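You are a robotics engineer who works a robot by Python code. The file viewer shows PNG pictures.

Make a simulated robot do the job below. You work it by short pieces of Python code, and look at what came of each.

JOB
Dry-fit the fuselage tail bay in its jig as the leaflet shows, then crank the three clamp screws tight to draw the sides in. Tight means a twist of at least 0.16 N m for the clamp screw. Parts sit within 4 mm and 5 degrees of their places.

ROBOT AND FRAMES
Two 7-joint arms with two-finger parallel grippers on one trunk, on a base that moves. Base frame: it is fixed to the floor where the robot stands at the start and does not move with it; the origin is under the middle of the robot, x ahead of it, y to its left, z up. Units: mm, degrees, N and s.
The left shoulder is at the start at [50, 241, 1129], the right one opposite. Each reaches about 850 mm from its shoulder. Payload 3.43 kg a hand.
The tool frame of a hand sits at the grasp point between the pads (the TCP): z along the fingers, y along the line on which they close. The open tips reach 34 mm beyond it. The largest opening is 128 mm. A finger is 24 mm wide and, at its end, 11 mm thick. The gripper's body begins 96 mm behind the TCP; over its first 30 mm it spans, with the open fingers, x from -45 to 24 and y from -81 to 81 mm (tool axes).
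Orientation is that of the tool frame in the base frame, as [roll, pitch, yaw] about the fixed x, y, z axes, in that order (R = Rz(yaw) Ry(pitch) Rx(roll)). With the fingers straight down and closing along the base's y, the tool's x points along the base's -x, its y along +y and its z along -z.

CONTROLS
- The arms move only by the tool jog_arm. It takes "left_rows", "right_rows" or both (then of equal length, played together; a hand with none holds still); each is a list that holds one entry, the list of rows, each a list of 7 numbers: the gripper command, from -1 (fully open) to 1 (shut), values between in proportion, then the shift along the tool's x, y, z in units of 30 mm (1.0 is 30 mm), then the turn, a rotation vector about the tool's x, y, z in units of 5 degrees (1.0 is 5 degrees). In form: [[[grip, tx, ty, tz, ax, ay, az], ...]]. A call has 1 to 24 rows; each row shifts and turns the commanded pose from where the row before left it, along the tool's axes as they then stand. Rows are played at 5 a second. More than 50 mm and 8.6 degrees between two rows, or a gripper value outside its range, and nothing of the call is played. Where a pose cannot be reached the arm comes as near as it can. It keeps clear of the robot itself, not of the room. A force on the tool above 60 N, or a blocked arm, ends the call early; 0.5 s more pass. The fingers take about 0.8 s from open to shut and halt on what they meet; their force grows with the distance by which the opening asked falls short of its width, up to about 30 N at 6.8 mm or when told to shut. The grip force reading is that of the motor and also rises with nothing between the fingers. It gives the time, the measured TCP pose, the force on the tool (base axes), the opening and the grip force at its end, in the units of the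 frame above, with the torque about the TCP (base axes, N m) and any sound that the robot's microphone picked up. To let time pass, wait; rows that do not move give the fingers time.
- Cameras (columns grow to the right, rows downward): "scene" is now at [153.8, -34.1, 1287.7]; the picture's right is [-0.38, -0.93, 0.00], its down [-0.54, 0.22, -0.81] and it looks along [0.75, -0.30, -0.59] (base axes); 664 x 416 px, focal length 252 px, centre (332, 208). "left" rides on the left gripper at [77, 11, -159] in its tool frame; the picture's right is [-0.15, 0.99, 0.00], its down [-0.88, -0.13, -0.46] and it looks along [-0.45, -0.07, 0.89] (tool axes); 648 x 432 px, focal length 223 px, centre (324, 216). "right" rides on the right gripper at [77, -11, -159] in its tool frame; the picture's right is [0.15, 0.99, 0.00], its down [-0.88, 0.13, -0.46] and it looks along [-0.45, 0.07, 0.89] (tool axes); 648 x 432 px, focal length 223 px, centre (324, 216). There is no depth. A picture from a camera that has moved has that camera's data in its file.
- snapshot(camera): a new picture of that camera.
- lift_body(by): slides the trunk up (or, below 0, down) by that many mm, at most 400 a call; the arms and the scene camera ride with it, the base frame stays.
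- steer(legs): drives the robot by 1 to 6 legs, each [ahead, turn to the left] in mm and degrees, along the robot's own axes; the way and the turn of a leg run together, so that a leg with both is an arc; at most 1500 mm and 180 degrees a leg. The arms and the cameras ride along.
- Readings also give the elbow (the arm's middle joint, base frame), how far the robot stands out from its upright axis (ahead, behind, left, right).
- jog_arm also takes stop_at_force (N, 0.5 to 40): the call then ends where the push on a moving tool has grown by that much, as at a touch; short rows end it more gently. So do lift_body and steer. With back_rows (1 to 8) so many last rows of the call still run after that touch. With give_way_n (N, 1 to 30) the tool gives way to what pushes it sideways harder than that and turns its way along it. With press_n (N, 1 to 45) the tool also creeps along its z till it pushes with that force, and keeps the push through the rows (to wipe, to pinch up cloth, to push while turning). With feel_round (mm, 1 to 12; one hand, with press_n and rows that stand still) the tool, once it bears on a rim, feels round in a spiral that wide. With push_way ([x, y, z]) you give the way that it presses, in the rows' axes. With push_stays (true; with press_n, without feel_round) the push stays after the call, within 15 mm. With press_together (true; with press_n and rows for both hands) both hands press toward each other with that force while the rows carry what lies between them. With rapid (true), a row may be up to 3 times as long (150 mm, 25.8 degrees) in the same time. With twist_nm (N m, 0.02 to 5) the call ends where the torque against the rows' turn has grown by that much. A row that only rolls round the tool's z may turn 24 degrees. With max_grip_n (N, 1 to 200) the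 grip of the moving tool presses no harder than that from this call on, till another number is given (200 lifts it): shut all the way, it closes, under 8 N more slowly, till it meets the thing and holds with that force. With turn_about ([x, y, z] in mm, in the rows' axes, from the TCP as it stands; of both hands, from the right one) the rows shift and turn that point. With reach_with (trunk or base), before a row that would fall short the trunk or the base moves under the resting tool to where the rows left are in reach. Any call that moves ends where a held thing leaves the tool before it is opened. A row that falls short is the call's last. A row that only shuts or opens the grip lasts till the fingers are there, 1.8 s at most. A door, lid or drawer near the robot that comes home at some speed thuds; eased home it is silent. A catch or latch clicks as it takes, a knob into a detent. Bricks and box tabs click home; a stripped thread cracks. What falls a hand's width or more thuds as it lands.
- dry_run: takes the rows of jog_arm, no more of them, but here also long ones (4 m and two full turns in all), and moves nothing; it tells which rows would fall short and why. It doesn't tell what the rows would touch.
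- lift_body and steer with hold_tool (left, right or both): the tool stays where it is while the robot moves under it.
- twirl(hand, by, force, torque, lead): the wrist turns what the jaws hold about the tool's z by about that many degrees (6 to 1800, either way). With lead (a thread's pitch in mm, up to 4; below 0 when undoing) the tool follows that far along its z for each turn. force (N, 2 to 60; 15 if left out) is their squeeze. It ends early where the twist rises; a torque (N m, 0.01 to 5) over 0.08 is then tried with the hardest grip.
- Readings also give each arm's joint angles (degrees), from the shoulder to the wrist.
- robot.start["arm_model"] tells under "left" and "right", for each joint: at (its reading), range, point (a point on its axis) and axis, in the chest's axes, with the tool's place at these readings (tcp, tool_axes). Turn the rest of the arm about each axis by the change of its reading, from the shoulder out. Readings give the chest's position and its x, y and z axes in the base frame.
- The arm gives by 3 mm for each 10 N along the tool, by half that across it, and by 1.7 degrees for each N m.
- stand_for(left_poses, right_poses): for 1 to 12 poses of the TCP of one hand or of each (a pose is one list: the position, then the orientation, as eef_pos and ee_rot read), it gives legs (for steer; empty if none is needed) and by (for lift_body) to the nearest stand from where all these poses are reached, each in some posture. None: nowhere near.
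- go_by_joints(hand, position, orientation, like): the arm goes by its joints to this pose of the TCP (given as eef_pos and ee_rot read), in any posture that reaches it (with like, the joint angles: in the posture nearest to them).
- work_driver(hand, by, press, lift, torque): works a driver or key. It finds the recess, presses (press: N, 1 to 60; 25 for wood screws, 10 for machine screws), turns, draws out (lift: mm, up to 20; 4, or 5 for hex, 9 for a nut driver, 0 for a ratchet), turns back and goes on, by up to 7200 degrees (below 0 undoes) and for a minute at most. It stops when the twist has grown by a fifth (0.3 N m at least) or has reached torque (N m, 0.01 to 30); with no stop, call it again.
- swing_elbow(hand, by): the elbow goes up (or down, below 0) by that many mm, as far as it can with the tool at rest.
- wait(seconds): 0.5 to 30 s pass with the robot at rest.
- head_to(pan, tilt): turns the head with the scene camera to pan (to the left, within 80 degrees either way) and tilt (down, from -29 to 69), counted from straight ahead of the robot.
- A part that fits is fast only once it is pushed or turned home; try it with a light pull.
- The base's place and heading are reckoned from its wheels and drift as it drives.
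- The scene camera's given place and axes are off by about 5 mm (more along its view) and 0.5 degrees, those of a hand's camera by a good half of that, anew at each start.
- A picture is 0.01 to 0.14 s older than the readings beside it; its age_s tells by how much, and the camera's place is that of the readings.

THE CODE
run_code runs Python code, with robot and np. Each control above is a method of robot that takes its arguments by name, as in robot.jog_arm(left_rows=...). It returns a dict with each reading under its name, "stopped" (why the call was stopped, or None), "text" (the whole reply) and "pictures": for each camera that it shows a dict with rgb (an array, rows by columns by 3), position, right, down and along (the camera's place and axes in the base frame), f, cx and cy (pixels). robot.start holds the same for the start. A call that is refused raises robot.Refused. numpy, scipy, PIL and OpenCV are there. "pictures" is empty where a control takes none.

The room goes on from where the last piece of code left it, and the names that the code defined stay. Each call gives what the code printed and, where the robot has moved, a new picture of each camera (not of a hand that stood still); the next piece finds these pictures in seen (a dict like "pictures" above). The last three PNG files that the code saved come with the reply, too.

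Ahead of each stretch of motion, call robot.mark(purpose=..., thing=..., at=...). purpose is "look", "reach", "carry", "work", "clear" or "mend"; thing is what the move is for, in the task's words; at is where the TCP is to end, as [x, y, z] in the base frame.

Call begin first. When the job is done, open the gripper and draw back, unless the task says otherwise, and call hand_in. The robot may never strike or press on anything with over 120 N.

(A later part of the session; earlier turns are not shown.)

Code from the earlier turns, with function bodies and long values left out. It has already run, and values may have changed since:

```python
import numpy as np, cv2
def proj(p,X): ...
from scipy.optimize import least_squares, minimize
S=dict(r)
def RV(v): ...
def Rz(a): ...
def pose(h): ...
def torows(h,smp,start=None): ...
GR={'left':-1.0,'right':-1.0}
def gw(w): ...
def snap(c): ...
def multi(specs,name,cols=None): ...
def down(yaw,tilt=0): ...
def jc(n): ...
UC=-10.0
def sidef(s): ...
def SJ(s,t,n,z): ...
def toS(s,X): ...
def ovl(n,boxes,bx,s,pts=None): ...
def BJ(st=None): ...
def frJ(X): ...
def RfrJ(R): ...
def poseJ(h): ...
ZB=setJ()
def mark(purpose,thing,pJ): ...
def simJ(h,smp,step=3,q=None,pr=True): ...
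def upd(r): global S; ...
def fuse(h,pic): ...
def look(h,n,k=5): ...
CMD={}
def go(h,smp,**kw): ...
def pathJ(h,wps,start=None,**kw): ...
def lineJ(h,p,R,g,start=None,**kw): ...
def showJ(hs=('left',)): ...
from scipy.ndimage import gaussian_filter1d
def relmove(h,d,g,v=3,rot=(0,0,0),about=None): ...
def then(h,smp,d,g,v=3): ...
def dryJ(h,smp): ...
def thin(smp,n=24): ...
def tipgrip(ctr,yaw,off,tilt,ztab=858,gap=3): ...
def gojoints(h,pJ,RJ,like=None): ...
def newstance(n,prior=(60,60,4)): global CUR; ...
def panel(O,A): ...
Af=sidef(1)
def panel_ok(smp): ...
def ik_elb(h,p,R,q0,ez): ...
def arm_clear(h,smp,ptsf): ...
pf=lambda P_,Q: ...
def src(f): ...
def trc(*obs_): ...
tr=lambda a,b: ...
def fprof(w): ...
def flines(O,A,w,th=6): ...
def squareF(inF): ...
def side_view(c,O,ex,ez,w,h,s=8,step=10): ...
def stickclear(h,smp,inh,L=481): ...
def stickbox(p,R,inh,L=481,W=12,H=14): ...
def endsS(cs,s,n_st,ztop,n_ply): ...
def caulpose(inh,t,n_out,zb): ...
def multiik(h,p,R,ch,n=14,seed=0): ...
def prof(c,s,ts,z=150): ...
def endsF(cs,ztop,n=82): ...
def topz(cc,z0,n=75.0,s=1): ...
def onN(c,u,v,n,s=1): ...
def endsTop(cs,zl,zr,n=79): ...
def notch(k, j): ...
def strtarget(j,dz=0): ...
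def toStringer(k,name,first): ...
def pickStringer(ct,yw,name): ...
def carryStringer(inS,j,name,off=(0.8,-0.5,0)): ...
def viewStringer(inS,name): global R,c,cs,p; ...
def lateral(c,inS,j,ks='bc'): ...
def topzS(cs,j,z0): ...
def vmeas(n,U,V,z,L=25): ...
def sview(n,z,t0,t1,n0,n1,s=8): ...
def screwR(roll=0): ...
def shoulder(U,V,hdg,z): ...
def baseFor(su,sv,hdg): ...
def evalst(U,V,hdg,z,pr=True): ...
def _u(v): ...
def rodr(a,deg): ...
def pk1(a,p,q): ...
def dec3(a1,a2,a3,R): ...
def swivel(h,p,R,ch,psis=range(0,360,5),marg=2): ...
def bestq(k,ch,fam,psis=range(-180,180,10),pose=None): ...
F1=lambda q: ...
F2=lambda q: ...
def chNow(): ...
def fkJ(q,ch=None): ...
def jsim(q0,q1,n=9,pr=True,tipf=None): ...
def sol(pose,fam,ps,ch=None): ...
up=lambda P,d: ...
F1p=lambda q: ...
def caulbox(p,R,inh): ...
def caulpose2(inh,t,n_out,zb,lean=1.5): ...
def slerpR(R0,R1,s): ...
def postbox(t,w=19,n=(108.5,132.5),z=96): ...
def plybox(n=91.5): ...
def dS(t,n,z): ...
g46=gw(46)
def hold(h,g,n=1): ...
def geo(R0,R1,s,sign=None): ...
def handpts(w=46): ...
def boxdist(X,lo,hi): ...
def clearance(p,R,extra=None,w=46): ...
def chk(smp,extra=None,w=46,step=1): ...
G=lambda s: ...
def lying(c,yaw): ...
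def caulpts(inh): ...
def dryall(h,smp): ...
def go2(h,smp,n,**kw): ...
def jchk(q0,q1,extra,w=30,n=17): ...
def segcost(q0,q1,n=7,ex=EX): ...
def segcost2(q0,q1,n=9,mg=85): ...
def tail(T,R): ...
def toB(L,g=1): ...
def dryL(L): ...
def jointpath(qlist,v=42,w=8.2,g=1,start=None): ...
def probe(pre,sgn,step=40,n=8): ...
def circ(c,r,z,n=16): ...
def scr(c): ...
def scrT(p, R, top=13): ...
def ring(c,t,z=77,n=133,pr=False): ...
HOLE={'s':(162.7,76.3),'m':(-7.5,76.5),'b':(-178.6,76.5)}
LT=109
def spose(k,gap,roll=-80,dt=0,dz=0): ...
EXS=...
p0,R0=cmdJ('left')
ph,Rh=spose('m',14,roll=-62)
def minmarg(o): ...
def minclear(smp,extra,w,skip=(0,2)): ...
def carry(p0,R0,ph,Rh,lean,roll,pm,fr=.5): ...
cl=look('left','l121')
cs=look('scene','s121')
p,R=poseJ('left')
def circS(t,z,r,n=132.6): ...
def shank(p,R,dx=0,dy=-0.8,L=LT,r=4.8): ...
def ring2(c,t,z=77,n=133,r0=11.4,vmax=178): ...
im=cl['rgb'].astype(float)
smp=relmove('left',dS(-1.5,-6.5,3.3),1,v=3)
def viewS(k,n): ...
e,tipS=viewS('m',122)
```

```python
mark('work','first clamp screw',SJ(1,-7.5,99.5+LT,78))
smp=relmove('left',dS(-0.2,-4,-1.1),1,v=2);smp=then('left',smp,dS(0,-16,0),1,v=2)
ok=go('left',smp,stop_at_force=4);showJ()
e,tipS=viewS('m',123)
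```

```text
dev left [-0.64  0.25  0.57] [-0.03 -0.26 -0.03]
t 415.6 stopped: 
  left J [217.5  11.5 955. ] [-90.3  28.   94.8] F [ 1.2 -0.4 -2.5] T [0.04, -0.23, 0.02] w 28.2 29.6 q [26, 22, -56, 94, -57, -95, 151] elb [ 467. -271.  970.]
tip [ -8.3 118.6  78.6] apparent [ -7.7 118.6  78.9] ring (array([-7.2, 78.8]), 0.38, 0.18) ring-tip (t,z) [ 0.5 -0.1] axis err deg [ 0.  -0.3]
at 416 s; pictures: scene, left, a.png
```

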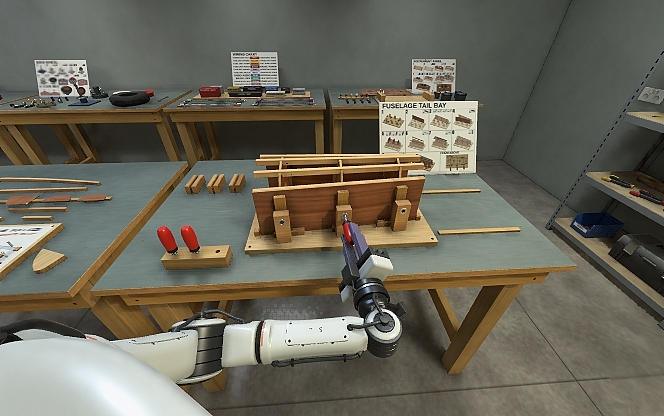

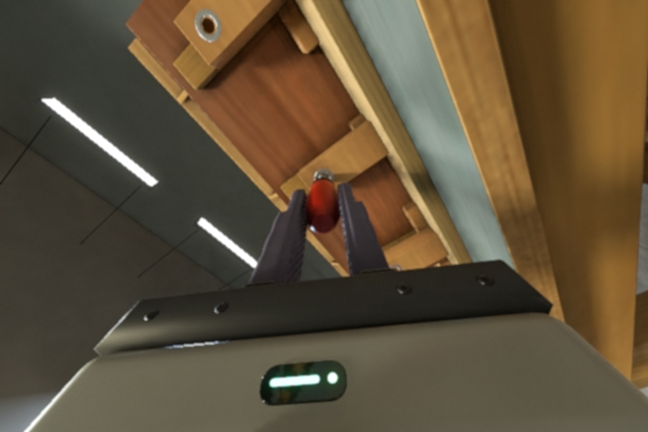

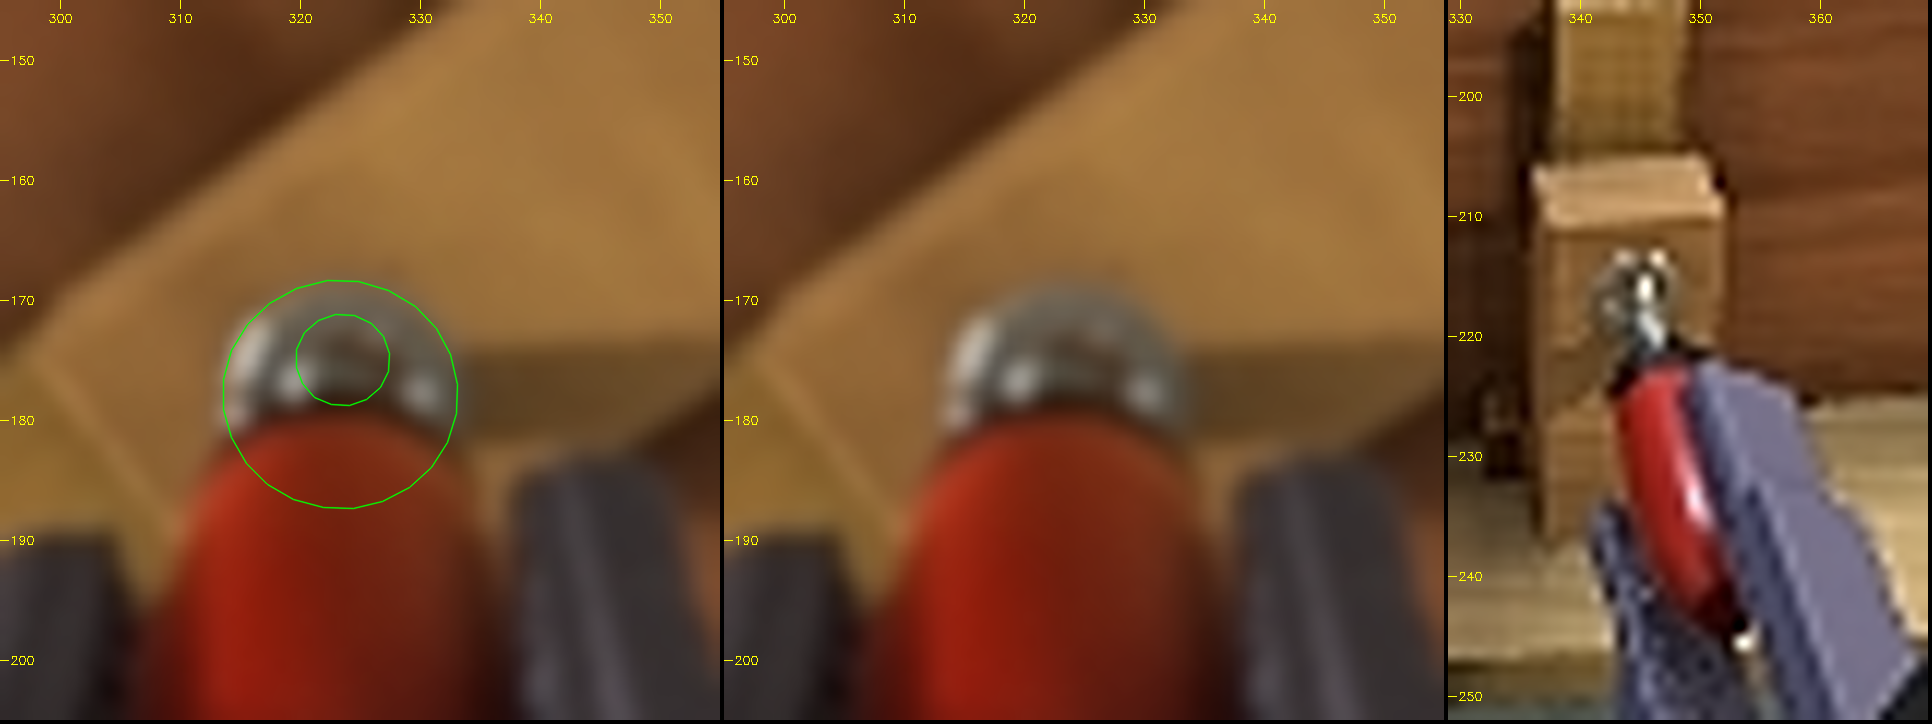

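```python
smp=relmove('left',dS(0,-2,-0.8),1,v=2);smp=then('left',smp,dS(0,-18,0),1,v=2)
ok=go('left',smp,stop_at_force=4);showJ()
e,tipS=viewS('m',124);print([l for l in S['text'].split('\n') if 'allow' in l])
```

```text
t 417.1 stopped: stopped in row 5 (left hand): the force on the tool changed 
  left J [214.5  11.1 954. ] [-90.1  28.   94.8] F [ 0.4  2.9 -3.3] T [-0.01, -0.1, 0.01] w 28.2 30.0 q [26, 22, -56, 93, -57, -94, 151] elb [ 465. -272.  968.]
tip [ -8.2 115.6  78. ] apparent [ -7.6 115.6  78.3] ring (array([-7.5, 80. ]), 0.43, 0.14) ring-tip (t,z) [0.1 1.8] axis err deg [ 0.1 -0.1]
["left joints allow a turn about the tool's z of: [350.0, -30.0]"]
at 417 s; pictures: scene, a.png
```

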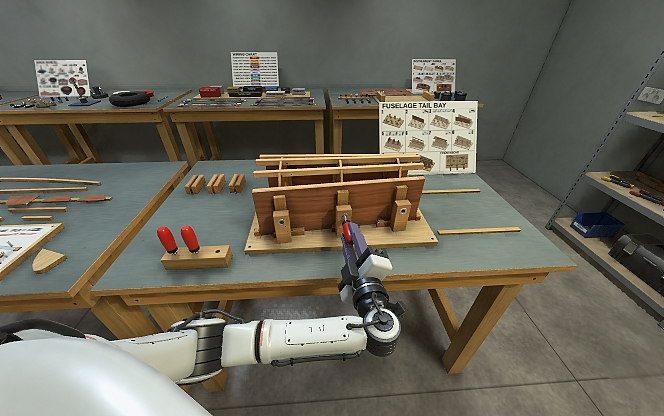

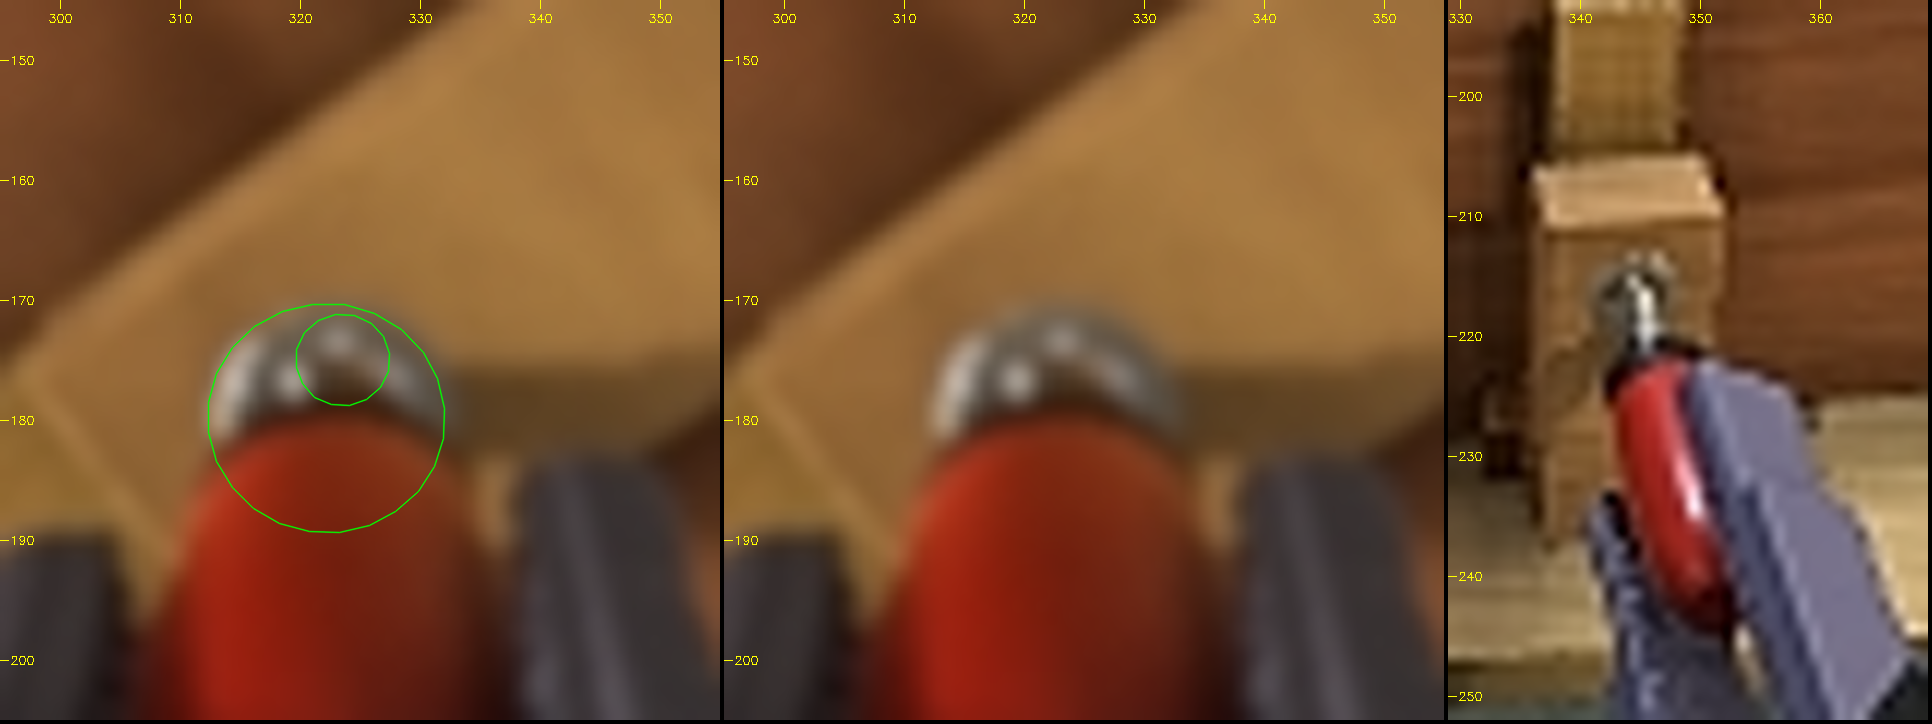

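```python
def st(tag=''):
    p,R=poseJ('left');F=Af.T@(BJ()[0]@np.array(S['left_wrist_force']));Tq=R.T@(BJ()[0]@np.array(S['left_ft_torque']))
    print(tag,'t',S['t'],'tip',toS(1,p+LT*R[:,2]),'tcp',toS(1,p),'F(t,n,z)',F,'T(tool)',np.round(Tq,2).tolist(),'w',S['left_width'],S['left_grip_force'],'q',np.round(S['left_joint angles']).astype(int).tolist(),'stop:',S['stopped'])
    for l in S['text'].split('\n'):
        if not (l.startswith(('left_','right_','t:','trunk tr','robot x','stands out','chest','head pan','stopped in')) or 'right joints allow' in l): print('  |',l)
def raw(r):
    upd(r);CMD['left']=fuse('left',snap('left'));return r
st('before')
rows=[[1,0,0,0,0,0,4.0]]*15
print(robot.dry_run(left_rows=[rows])['text'])
r=raw(robot.jog_arm(left_rows=[rows],press_n=4,twist_nm=0.2));st('after')
cl=look('left','l125');cs=look('scene','s125')
multi([(cl,(270,130,380,240),7,{}),(cs,(320,190,400,290),8,{})],'a.png')
```

```text
before t 417.1 tip [ -8.2 115.6  78. ] tcp [ -8.5 224.6  78.1] F(t,n,z) [ 2.8  0.6 -3.3] T(tool) [-0.1, 0.04, 0.02] w 28.2 30.0 q [26, 22, -56, 93, -57, -94, 151] stop: stopped in row 5 (left hand): the force on the tool changed by as much as was asked; the commanded pose now lies on the row's line, as far along as the tool got
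  | left joints allow a turn about the tool's z of: [350.0, -30.0]
every row is in reach
after t 420.5 tip [ -8.9 113.6  77.2] tcp [ -8.8 222.6  77.4] F(t,n,z) [ 1.6  2.2 -4.2] T(tool) [-0.01, 0.08, -0.06] w 28.2 29.9 q [64, 27, -108, 93, -13, -116, -118] stop: None
  | left joints allow a turn about the tool's z of: [50.0, -330.0]
at 421 s; pictures: scene, left, a.png
```

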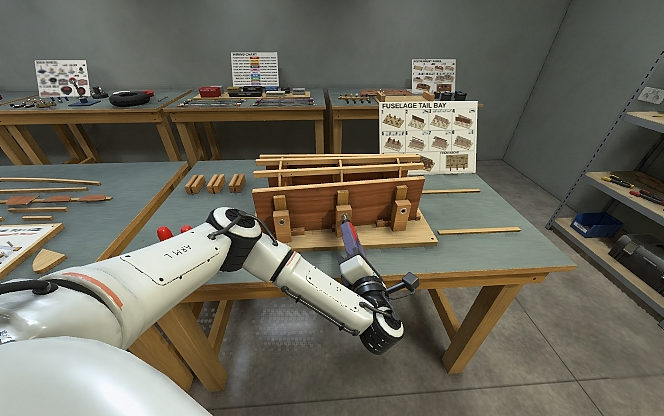

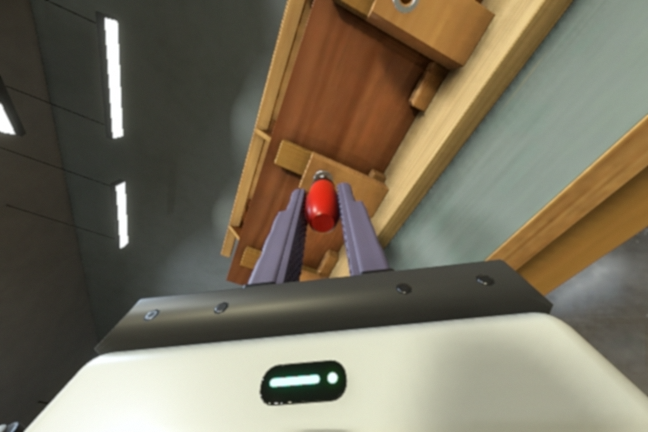

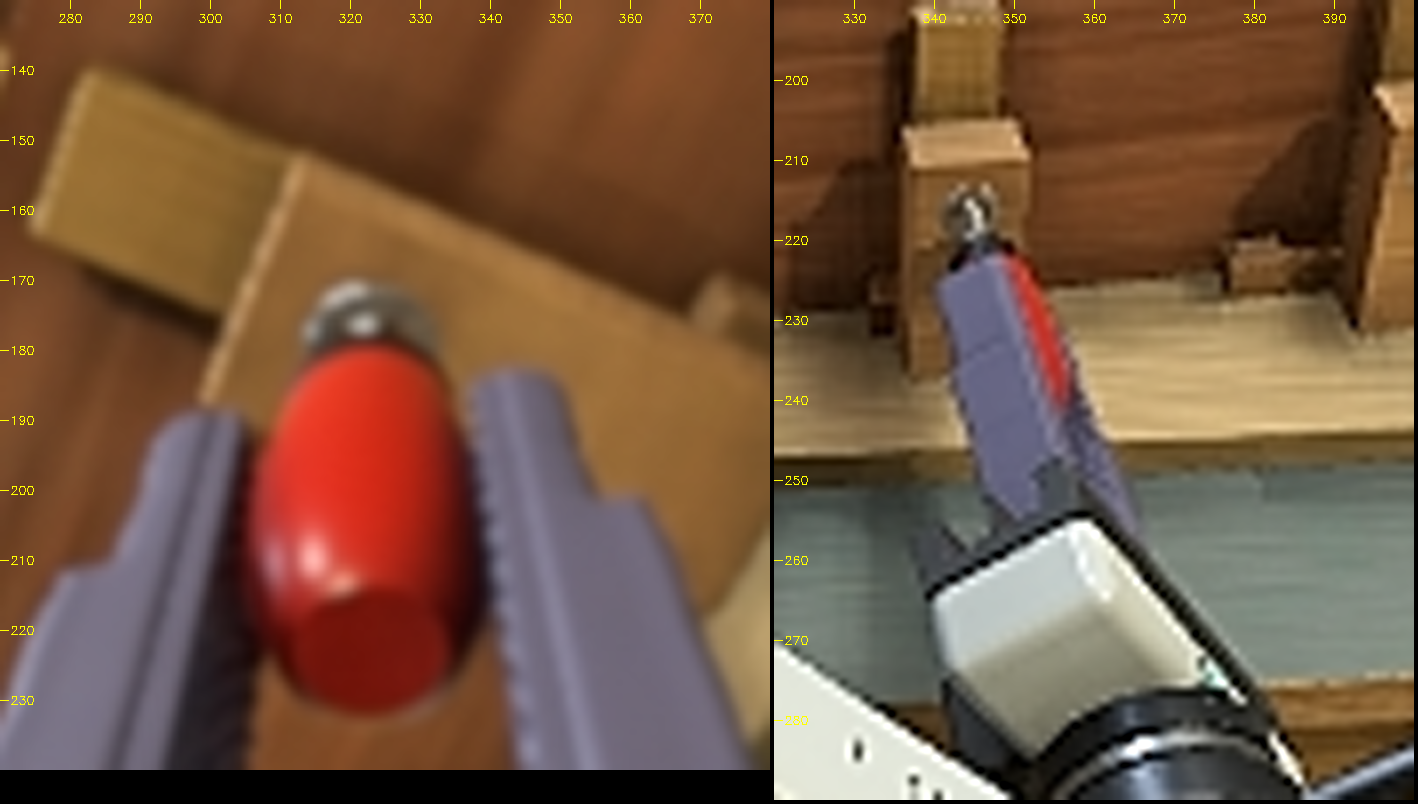

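```python
r=raw(robot.twirl(hand='left',by=1080,force=15,torque=0.24,lead=2.5));st('twirl');print(r['text'][:1500])
cl=look('left','l126');cs=look('scene','s126');p,R=poseJ('left')
multi([(cl,(270,130,380,250),7,dict(lines=scrT(p,R,13))),(cs,(320,170,400,270),8,{})],'a.png')
```

```text
twirl t 446.8 tip [ -7.6 111.6  76.4] tcp [ -7.4 220.6  77.2] F(t,n,z) [ 0.8 -1.1  0.7] T(tool) [-0.04, -0.04, 0.05] w 28.3 14.3 q [66, 26, -111, 92, -10, -116, -174] stop: the arm has no room for the strokes
  | fingers rolled: 35.0
  | strokes: 6
  | stopped: the arm has no room for the strokes
t: 446.8
left_eef_pos: [1101.1, -307.7, 953.1]
left_ee_rot: [-90.5, 26.0, 82.6]
left_wrist_force: [-1.0, 0.9, 0.7]
left_ft_torque: [-0.05, -0.01, 0.05]
left_width: 28.3
left_grip_force: 14.3
left_joint angles: [66.4, 26.2, -111.1, 92.4, -9.9, -115.5, -173.6]
left_elbow: [1196.7, -556.9, 1106.4]
right_eef_pos: [1709.0, -101.1, 1135.2]
right_ee_rot: [-179.9, -11.9, -174.5]
right_wrist_force: [0.0, 0.7, -0.1]
right_ft_torque: [0.01, 0.0, 0.0]
right_width: 20.3
right_grip_force: 0.2
right_joint angles: [108.9, 84.9, -79.3, 126.1, -68.0, 100.6, -9.5]
right_elbow: [2032.3, -135.3, 1244.8]
trunk travel left (down, up): [-398.0, 3.0]
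robot x, y, heading: [1672.0, -558.6, 130.2]
stands out: [599.0, 280.0, 430.0, 611.0]
chest position: [1670.6, -561.4, 1227.4]
chest axes: [[-0.6429, 0.766, 0.0], [-0.766, -0.6429, 0.0], [0.0, 0.0, 1.0]]
head pan, tilt: [34.0, 36.0]
fingers rolled: 35.0
strokes: 6
stopped: the arm has no room for the strokes
at 447 s; pictures: scene, left, a.png
```

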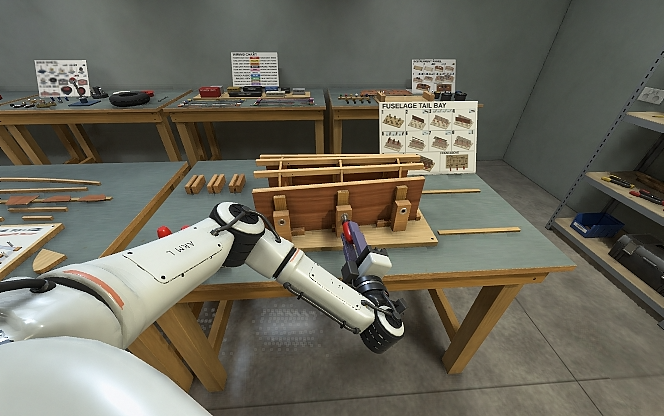

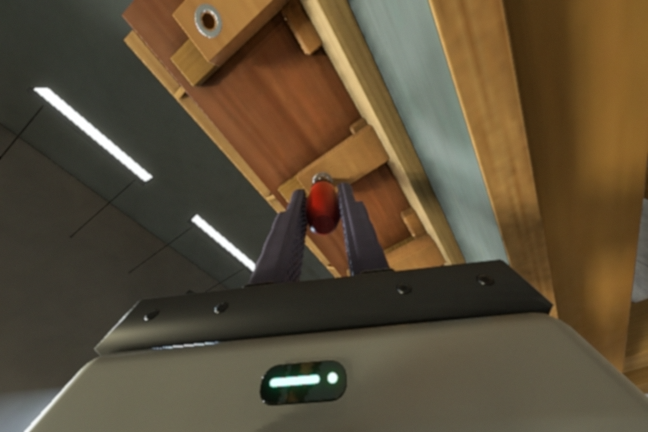

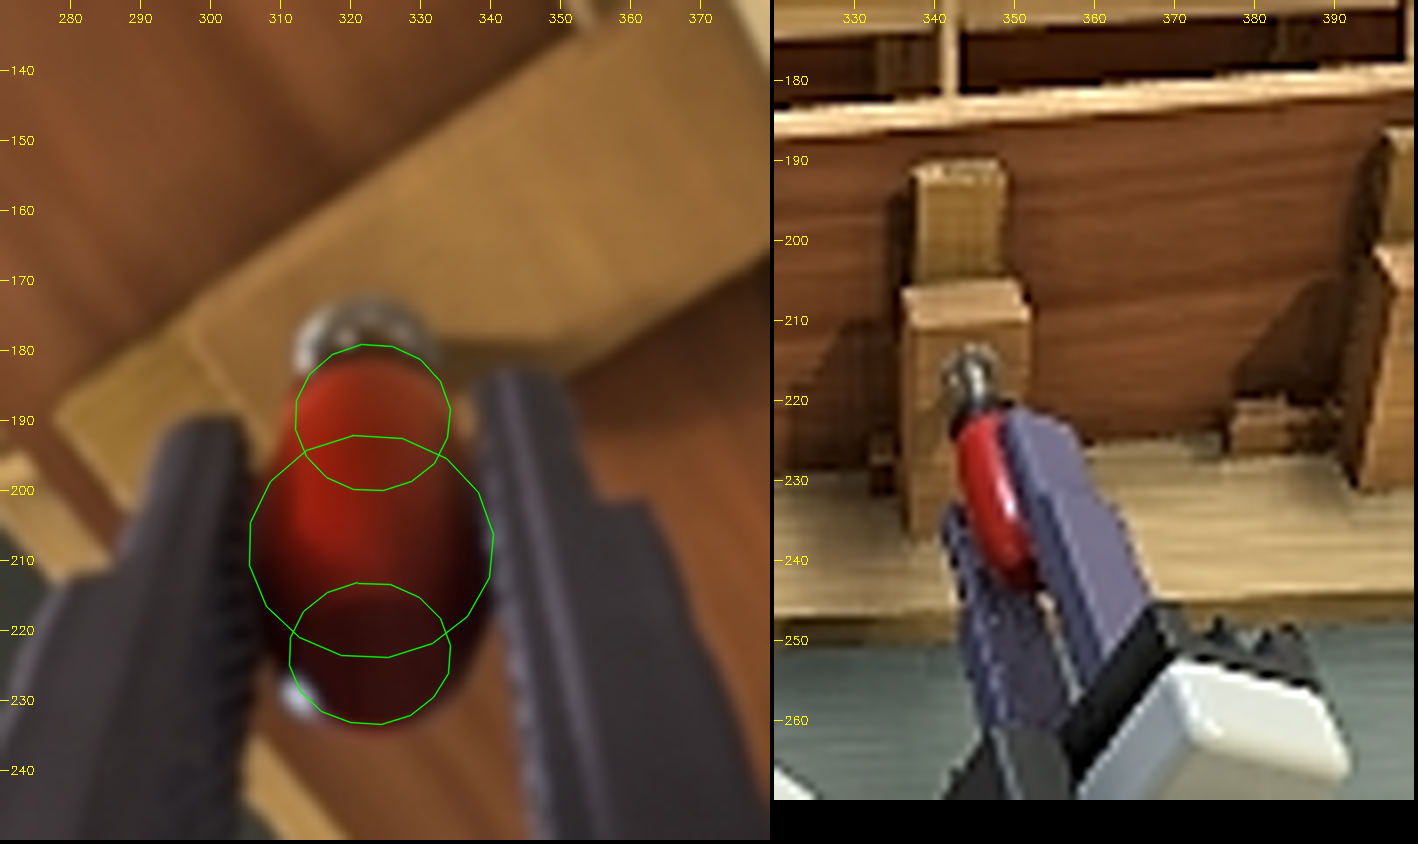

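```python
rows=[[1,0,0,-0.8/30,0,0,0]]*4
r=raw(robot.jog_arm(left_rows=[rows],stop_at_force=5,max_grip_n=20));st('pull')
cl=look('left','l127');p,R=poseJ('left')
multi([(jc('l124'),(290,160,360,245),8,dict(lines=[])),(jc('l126'),(290,160,360,245),8,{}),(cl,(290,160,360,245),8,{})],'a.png')
```

```text
pull t 447.6 tip [ -7.5 111.5  76.5] tcp [ -7.4 220.5  77.1] F(t,n,z) [-2.9  2.6  1.4] T(tool) [-0.07, -0.12, -0.0] w 28.2 17.9 q [67, 26, -112, 92, -9, -116, -173] stop: None
  | left hand out of reach, approached as far as the arm can: row 3 (row 3: joint 6, 7 at its end (1 is at the shoulder); short by 3.0 mm and 1.0 degrees)
  | left joints allow a turn about the tool's z of: [30.0, -360.0]
at 448 s; pictures: scene, a.png
```

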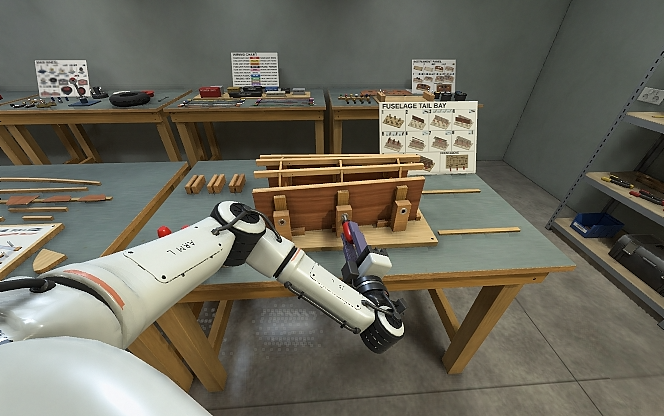

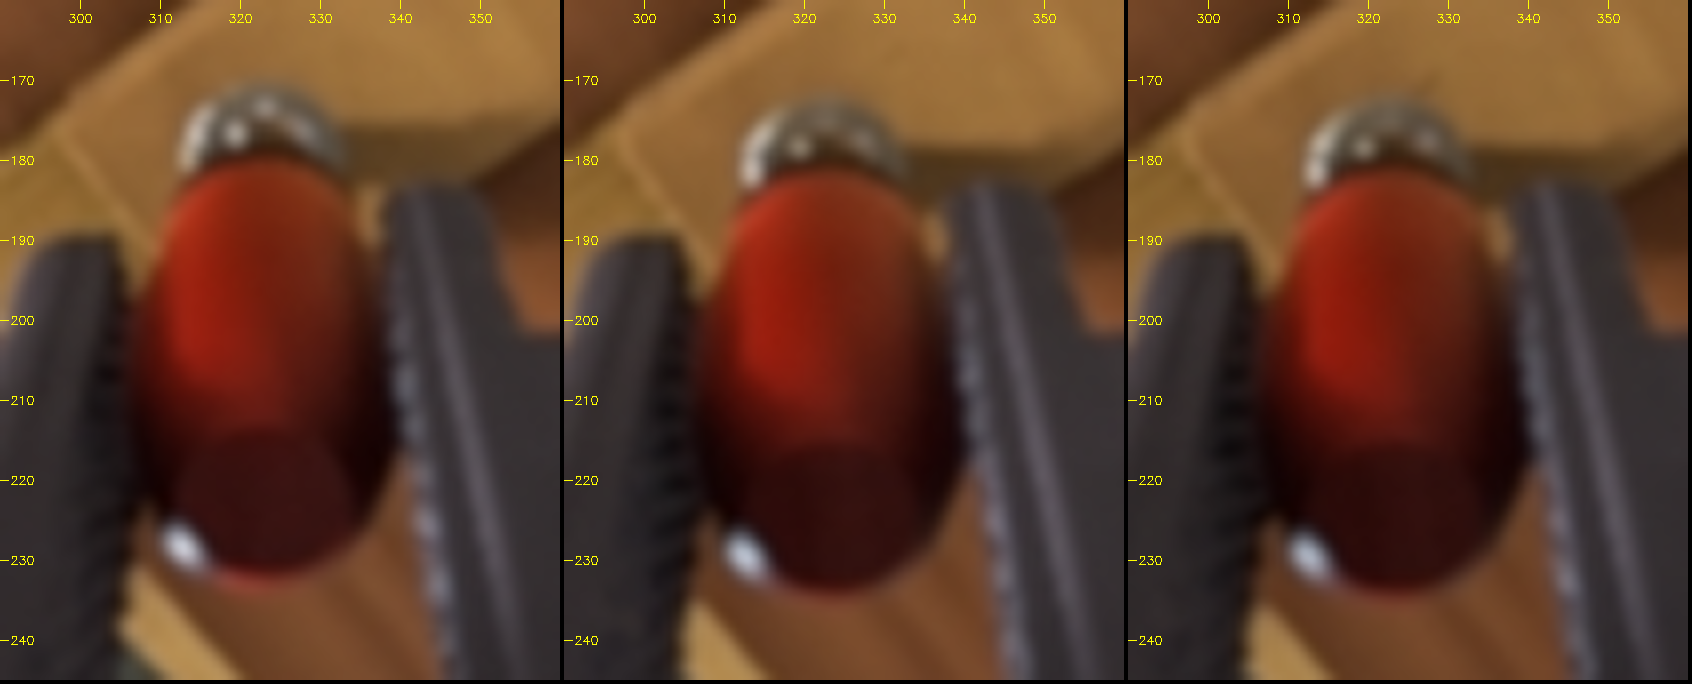

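```python
g38=gw(38)
def back(deg=322,n=14,dz=0):
    rows=[[g38,0,0,0,0,0,0]]+[[g38,0,0,0,0,0,-deg/n/5]]*n
    if dz: rows+=[[g38,0,0,dz/30,0,0,0]]
    t=robot.dry_run(left_rows=[rows])['text']
    if 'every row' not in t: print('NOT PLAYED',t);return False
    raw(robot.jog_arm(left_rows=[rows]));GR['left']=g38;return True
back();st('back')
cl=look('left','l128');cs=look('scene','s128');p,R=poseJ('left')
multi([(cl,(280,150,370,250),8,dict(lines=scrT(p,R,13))),(cs,(320,170,400,270),8,{})],'a.png')
```

```text
back t 451.5 tip [ -5.8 111.2  75.6] tcp [ -6.6 220.2  77.1] F(t,n,z) [ 0.2 -0.1  0. ] T(tool) [-0.01, 0.0, -0.03] w 38.1 0.0 q [21, 18, -48, 93, -61, -88, 112] stop: None
  | left joints allow a turn about the tool's z of: [350.0, -60.0]
at 452 s; pictures: scene, left, a.png
```

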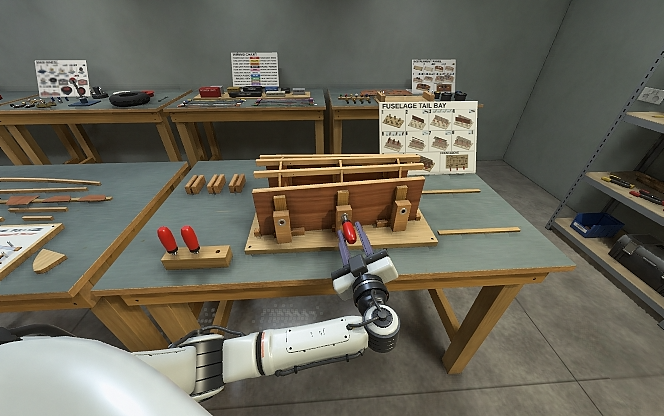

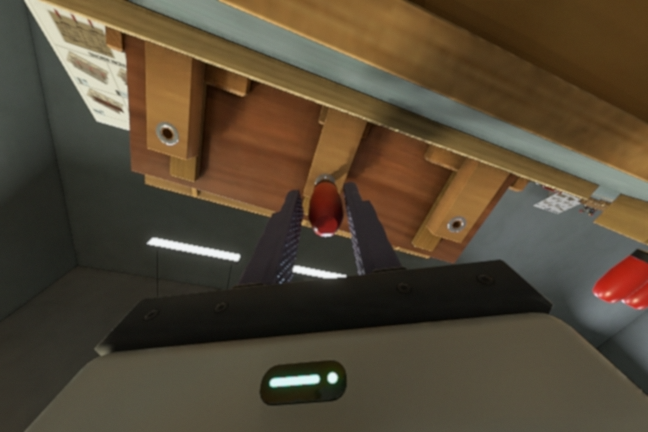

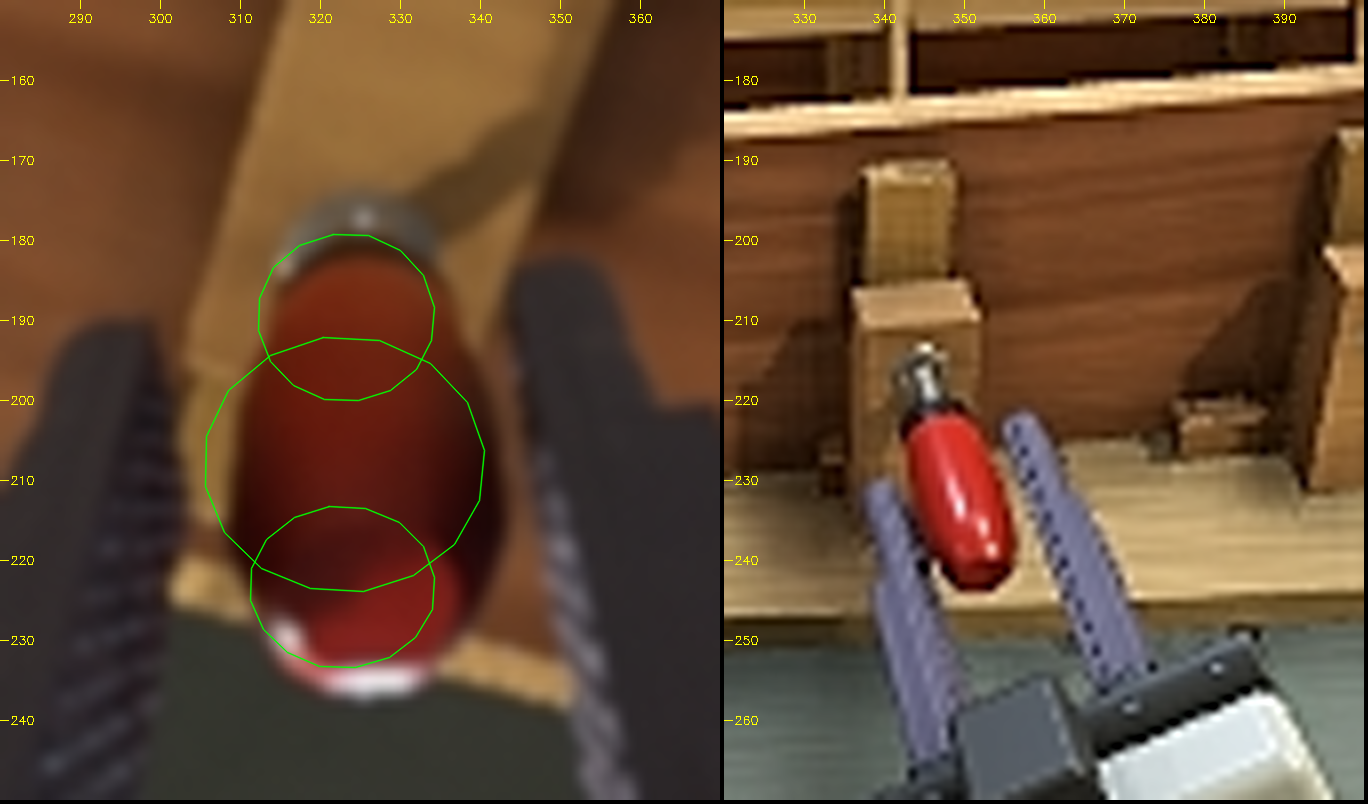

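```python
AX={'m':(-8.5,78.0)}
def rollof(R): M=screwR(0).T@R;return np.degrees(np.arctan2(M[1,0],M[0,0]))
def align(k,g=1,dn=0,gripn=18):
    p,R=poseJ('left');s=toS(1,p);tgt=SJ(1,AX[k][0],s[1]+dn,AX[k][1]);Rt=screwR(rollof(R))
    rows=torows('left',[(frJ(tgt),RfrJ(Rt),g)],start=pose('left'))+[[g,0,0,0,0,0,0]]
    raw(robot.jog_arm(left_rows=[rows],max_grip_n=gripn));GR['left']=g
def fwd(deg=300,step=23.5,tw=0.13,press=2):
    n=int(np.ceil(deg/step));rows=[[1,0,0,0,0,0,deg/n/5]]*n
    t=robot.dry_run(left_rows=[rows])['text']
    if 'every row' not in t: print('NOT PLAYED',t);return None
    r0=rollof(poseJ('left')[1]);raw(robot.jog_arm(left_rows=[rows],press_n=press,twist_nm=tw));d=(rollof(poseJ('left')[1])-r0+20)%360-20;print('rolled',round(d));return d
align('m');st('gripped')
fwd(270);st('fwd')
cl=look('left','l129');cs=look('scene','s129');p,R=poseJ('left')
multi([(cl,(280,150,370,250),8,dict(lines=scrT(p,R,13))),(cs,(320,170,400,270),8,{})],'a.png')
```

```text
gripped t 452.6 tip [ -8.7 111.6  77.2] tcp [ -8.6 220.6  76.7] F(t,n,z) [-0.4 -0.5  0.5] T(tool) [0.0, -0.02, -0.01] w 28.2 15.6 q [21, 18, -48, 92, -62, -89, 113] stop: None
  | left joints allow a turn about the tool's z of: [320.0, -60.0]
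rolled 270
fwd t 455.8 tip [ -8.9 109.2  77. ] tcp [ -8.8 218.2  76.5] F(t,n,z) [0.  1.  0.5] T(tool) [-0.02, -0.01, -0.04] w 28.0 16.0 q [52, 29, -91, 92, -29, -111, -136] stop: None
  | left joints allow a turn about the tool's z of: [50.0, -330.0]
at 456 s; pictures: scene, left, a.png
```

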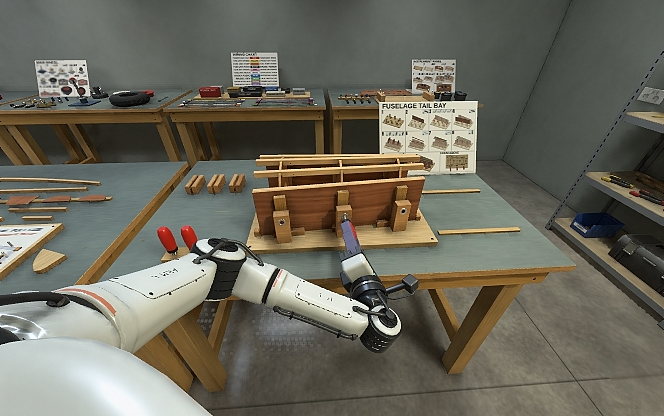

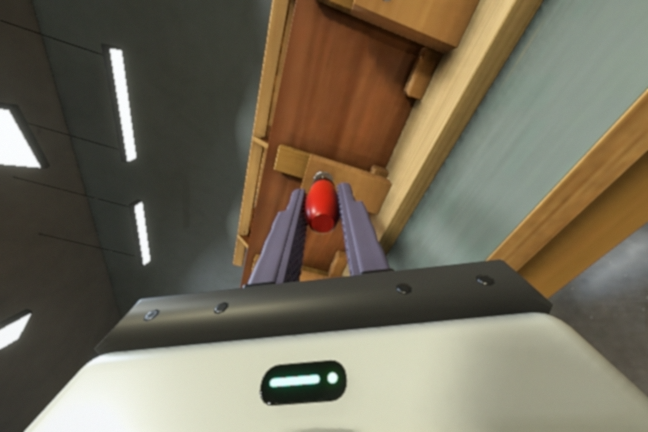

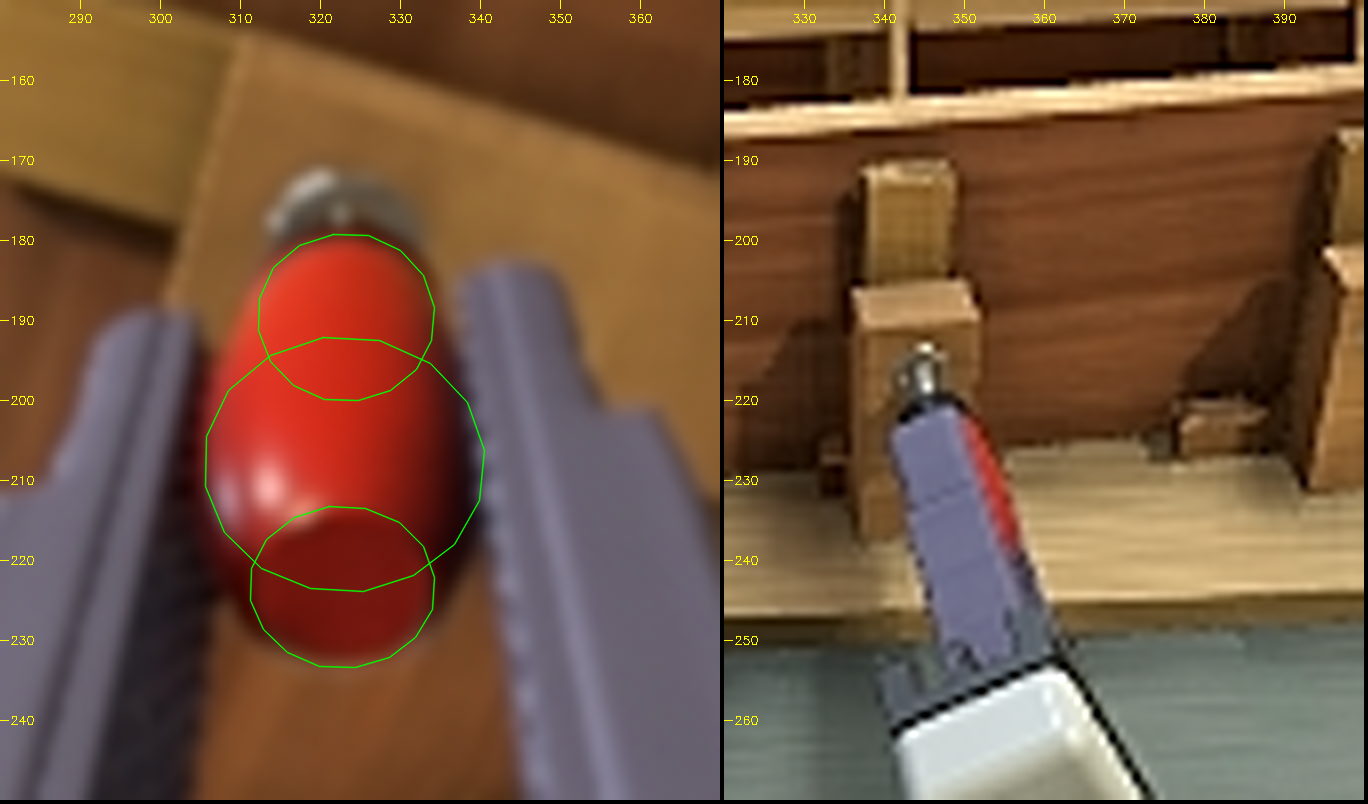

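```python
AX['m']=(-8.7,76.9)
def stroke(k,deg=305,tw=0.13):
    if not back(deg,13): return None
    align(k);d=fwd(deg,tw=tw);st('fwd');return d
for i in range(3):
    d=stroke('m')
    if d is None or S['stopped']: break
cl=look('left','l130');cs=look('scene','s130');p,R=poseJ('left')
multi([(cl,(250,130,390,250),6,dict(lines=scrT(p,R,13))),(cs,(245,145,435,260),6,{})],'a.png')
```

```text
rolled 305
fwd t 463.6 tip [ -8.5 106.5  76.5] tcp [ -8.2 215.5  76.3] F(t,n,z) [0.4 1.3 2.4] T(tool) [0.18, 0.05, 0.0] w 28.4 16.5 q [45, 29, -82, 92, -36, -107, -141] stop: None
  | left joints allow a turn about the tool's z of: [80.0, -330.0]
rolled 305
fwd t 471.8 tip [ -8.9 103.9  77.1] tcp [ -9.1 212.9  77. ] F(t,n,z) [0.  0.1 0.3] T(tool) [-0.09, -0.01, -0.0] w 28.2 16.0 q [39, 28, -73, 92, -43, -103, -146] stop: None
  | left joints allow a turn about the tool's z of: [80.0, -330.0]
rolled 215
fwd t 479.1 tip [ -8.7 101.   77.2] tcp [ -8.7 210.   77.4] F(t,n,z) [-0.5  0.9  0.4] T(tool) [-0.05, 0.03, 0.16] w 28.4 15.9 q [24, 21, -52, 91, -58, -90, -65] stop: stopped in row 11 (left hand): the torque grew by the amount asked; the commanded pose is now the measured one
  | left joints allow a turn about the tool's z of: [170.0, -240.0]
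at 479 s; pictures: scene, left, a.png
```

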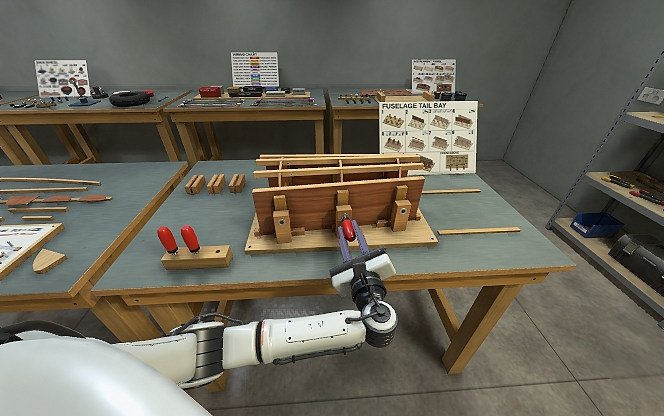

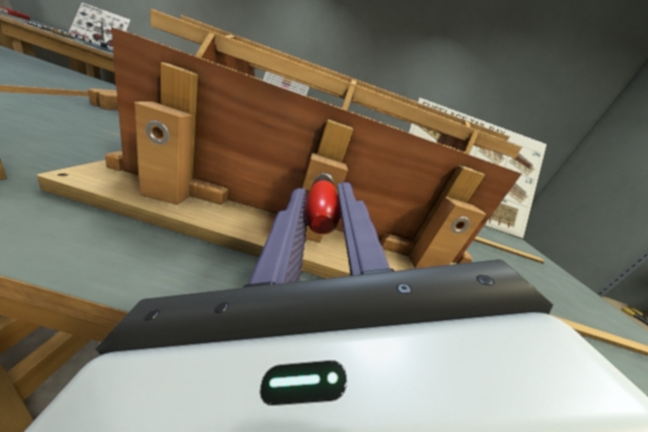

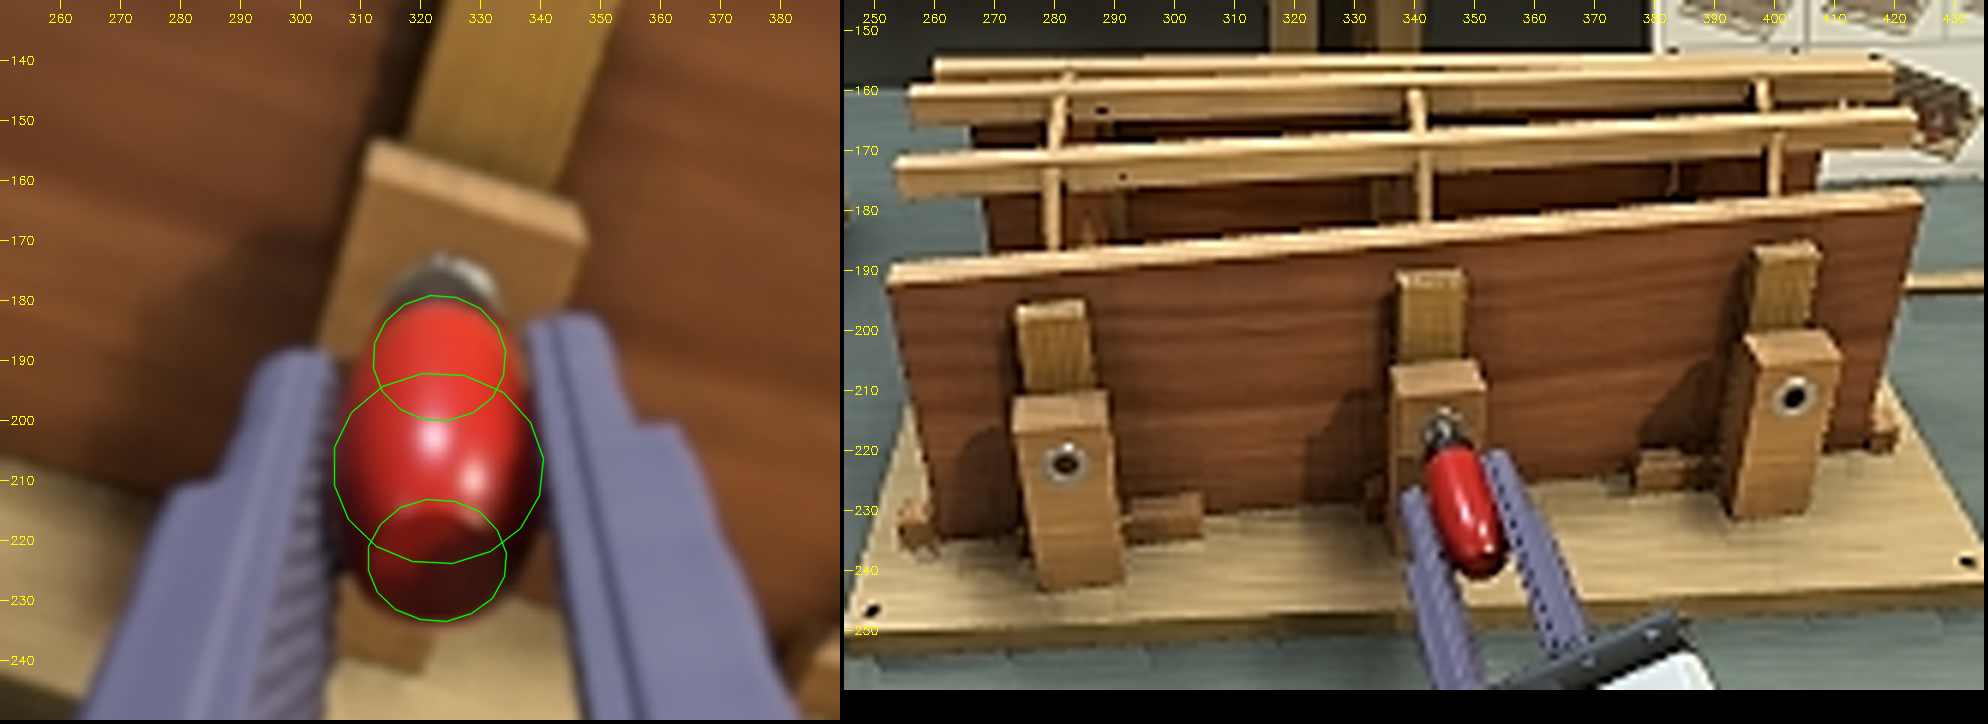

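```python
def tz():
    p,R=pose('left');return float(R[:,2]@np.array(S['left_ft_torque']))
def tighten(deg,step,tw,gripn=200):
    n=int(np.ceil(deg/step));rows=[[1,0,0,0,0,0,deg/n/5]]*n
    r0=rollof(poseJ('left')[1]);t0=tz();raw(robot.jog_arm(left_rows=[rows],twist_nm=tw,max_grip_n=gripn))
    print('rolled %.1f  twist %.2f -> %.2f'%((rollof(poseJ('left')[1])-r0+20)%360-20,t0,tz()));st()
tighten(12,1.5,0.36)
```

```text
rolled 11.3  twist 0.16 -> -0.28
 t 483.0 tip [ -9.3 100.6  77.6] tcp [ -9.2 209.6  77.2] F(t,n,z) [0.4 0.  1.9] T(tool) [-0.06, 0.09, -0.28] w 27.7 28.9 q [25, 22, -53, 91, -57, -92, -76] stop: None
  | left joints allow a turn about the tool's z of: [150.0, -250.0]
at 483 s; pictures: scene, left
```

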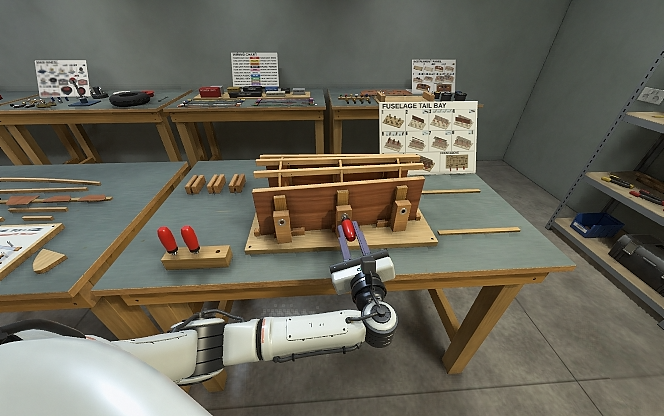

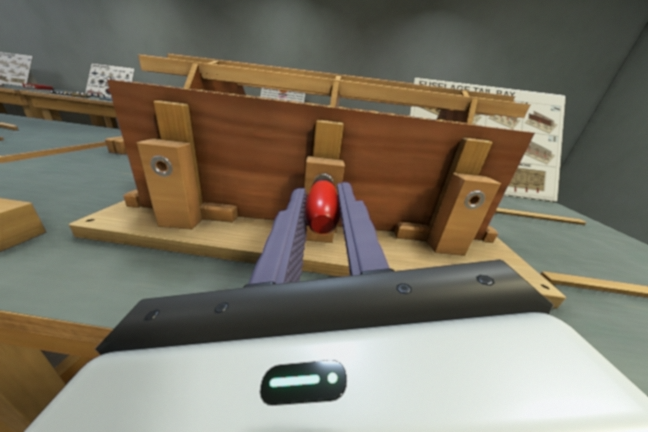

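```python
cl=look('left','l131')
r=upd(robot.wait(seconds=0.5));print('twist',round(tz(),3))
PLACED=['m']
_cl0=clearance
def clearance(p,R,extra=None,w=46):
    d=_cl0(p,R,extra,w);P=handpts(w);P=np.vstack([P,extra]) if extra is not None else P
    Xs=(p+P@R.T-[UC,0,ZB])@sidef(1)
    if PLACED: d['handles']=min(boxdist(Xs,(HOLE[k][0]-15,132,62),(HOLE[k][0]+15,224,92)).min() for k in PLACED)
    return d
p0,R0=poseJ('left');pa=p0+dS(0,58,0)
Ps=np.array([181.6,-390.8,970.]);Rs=down(272,0);Ph=Ps+[0,0,62]
def ret(pa,R0,Ph,Rs,lean,pm,roll=0,g=g46):
    Rm=RV([lean,0,0])@slerpR(R0,Rs,.5)@Rz(roll)
    return pathJ('left',[(pa+dS(-25,6,8),slerpR(R0,Rm,.15),g),(pm,Rm,g),(Ph+(pm-Ph)*[.45,.35,0]+[0,0,28],slerpR(Rm,Rs,.7),g),(Ph+[0,0,14],Rs,g),(Ph,Rs,g)],v=34,w=7.8,start=(pa,R0),ease=False)
s0=lineJ('left',pa,R0,g46,v=20,start=(p0,R0))
for lean in(0,15):
    for pm in(np.array([250,-150,990.]),np.array([235,-170,1010.])):
        smp=ret(pa,R0,Ph,Rs,lean,pm);o=simJ('left',s0+smp,pr=False)
        print(lean,pm,len(smp),np.round(minmarg(o),1),round(minclear(smp,None,46,(0,2))),np.round(o[-1][0]).astype(int),dryall('left',s0+smp+toB([(Ps,Rs)]))[:90])
multi([(cl,(70,40,570,300),3.6,{})],'a.png')
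```

```text
twist -0.227
0 [ 250. -150.  990.] 16 [2. 0.] 7 [  75   13   69   88  -74 -113 -145] every row is in reach
0 [ 235. -170. 1010.] 15 [2. 0.] 6 [  75   13   69   88  -73 -113 -145] every row is in reach
15 [ 250. -150.  990.] 17 [2. 0.] 9 [  76   13   70   88  -74 -112 -145] every row is in reach
15 [ 235. -170. 1010.] 16 [2. 0.] 7 [  76   13   69   88  -74 -112 -145] every row is in reach
at 483 s; pictures: scene, a.png
```

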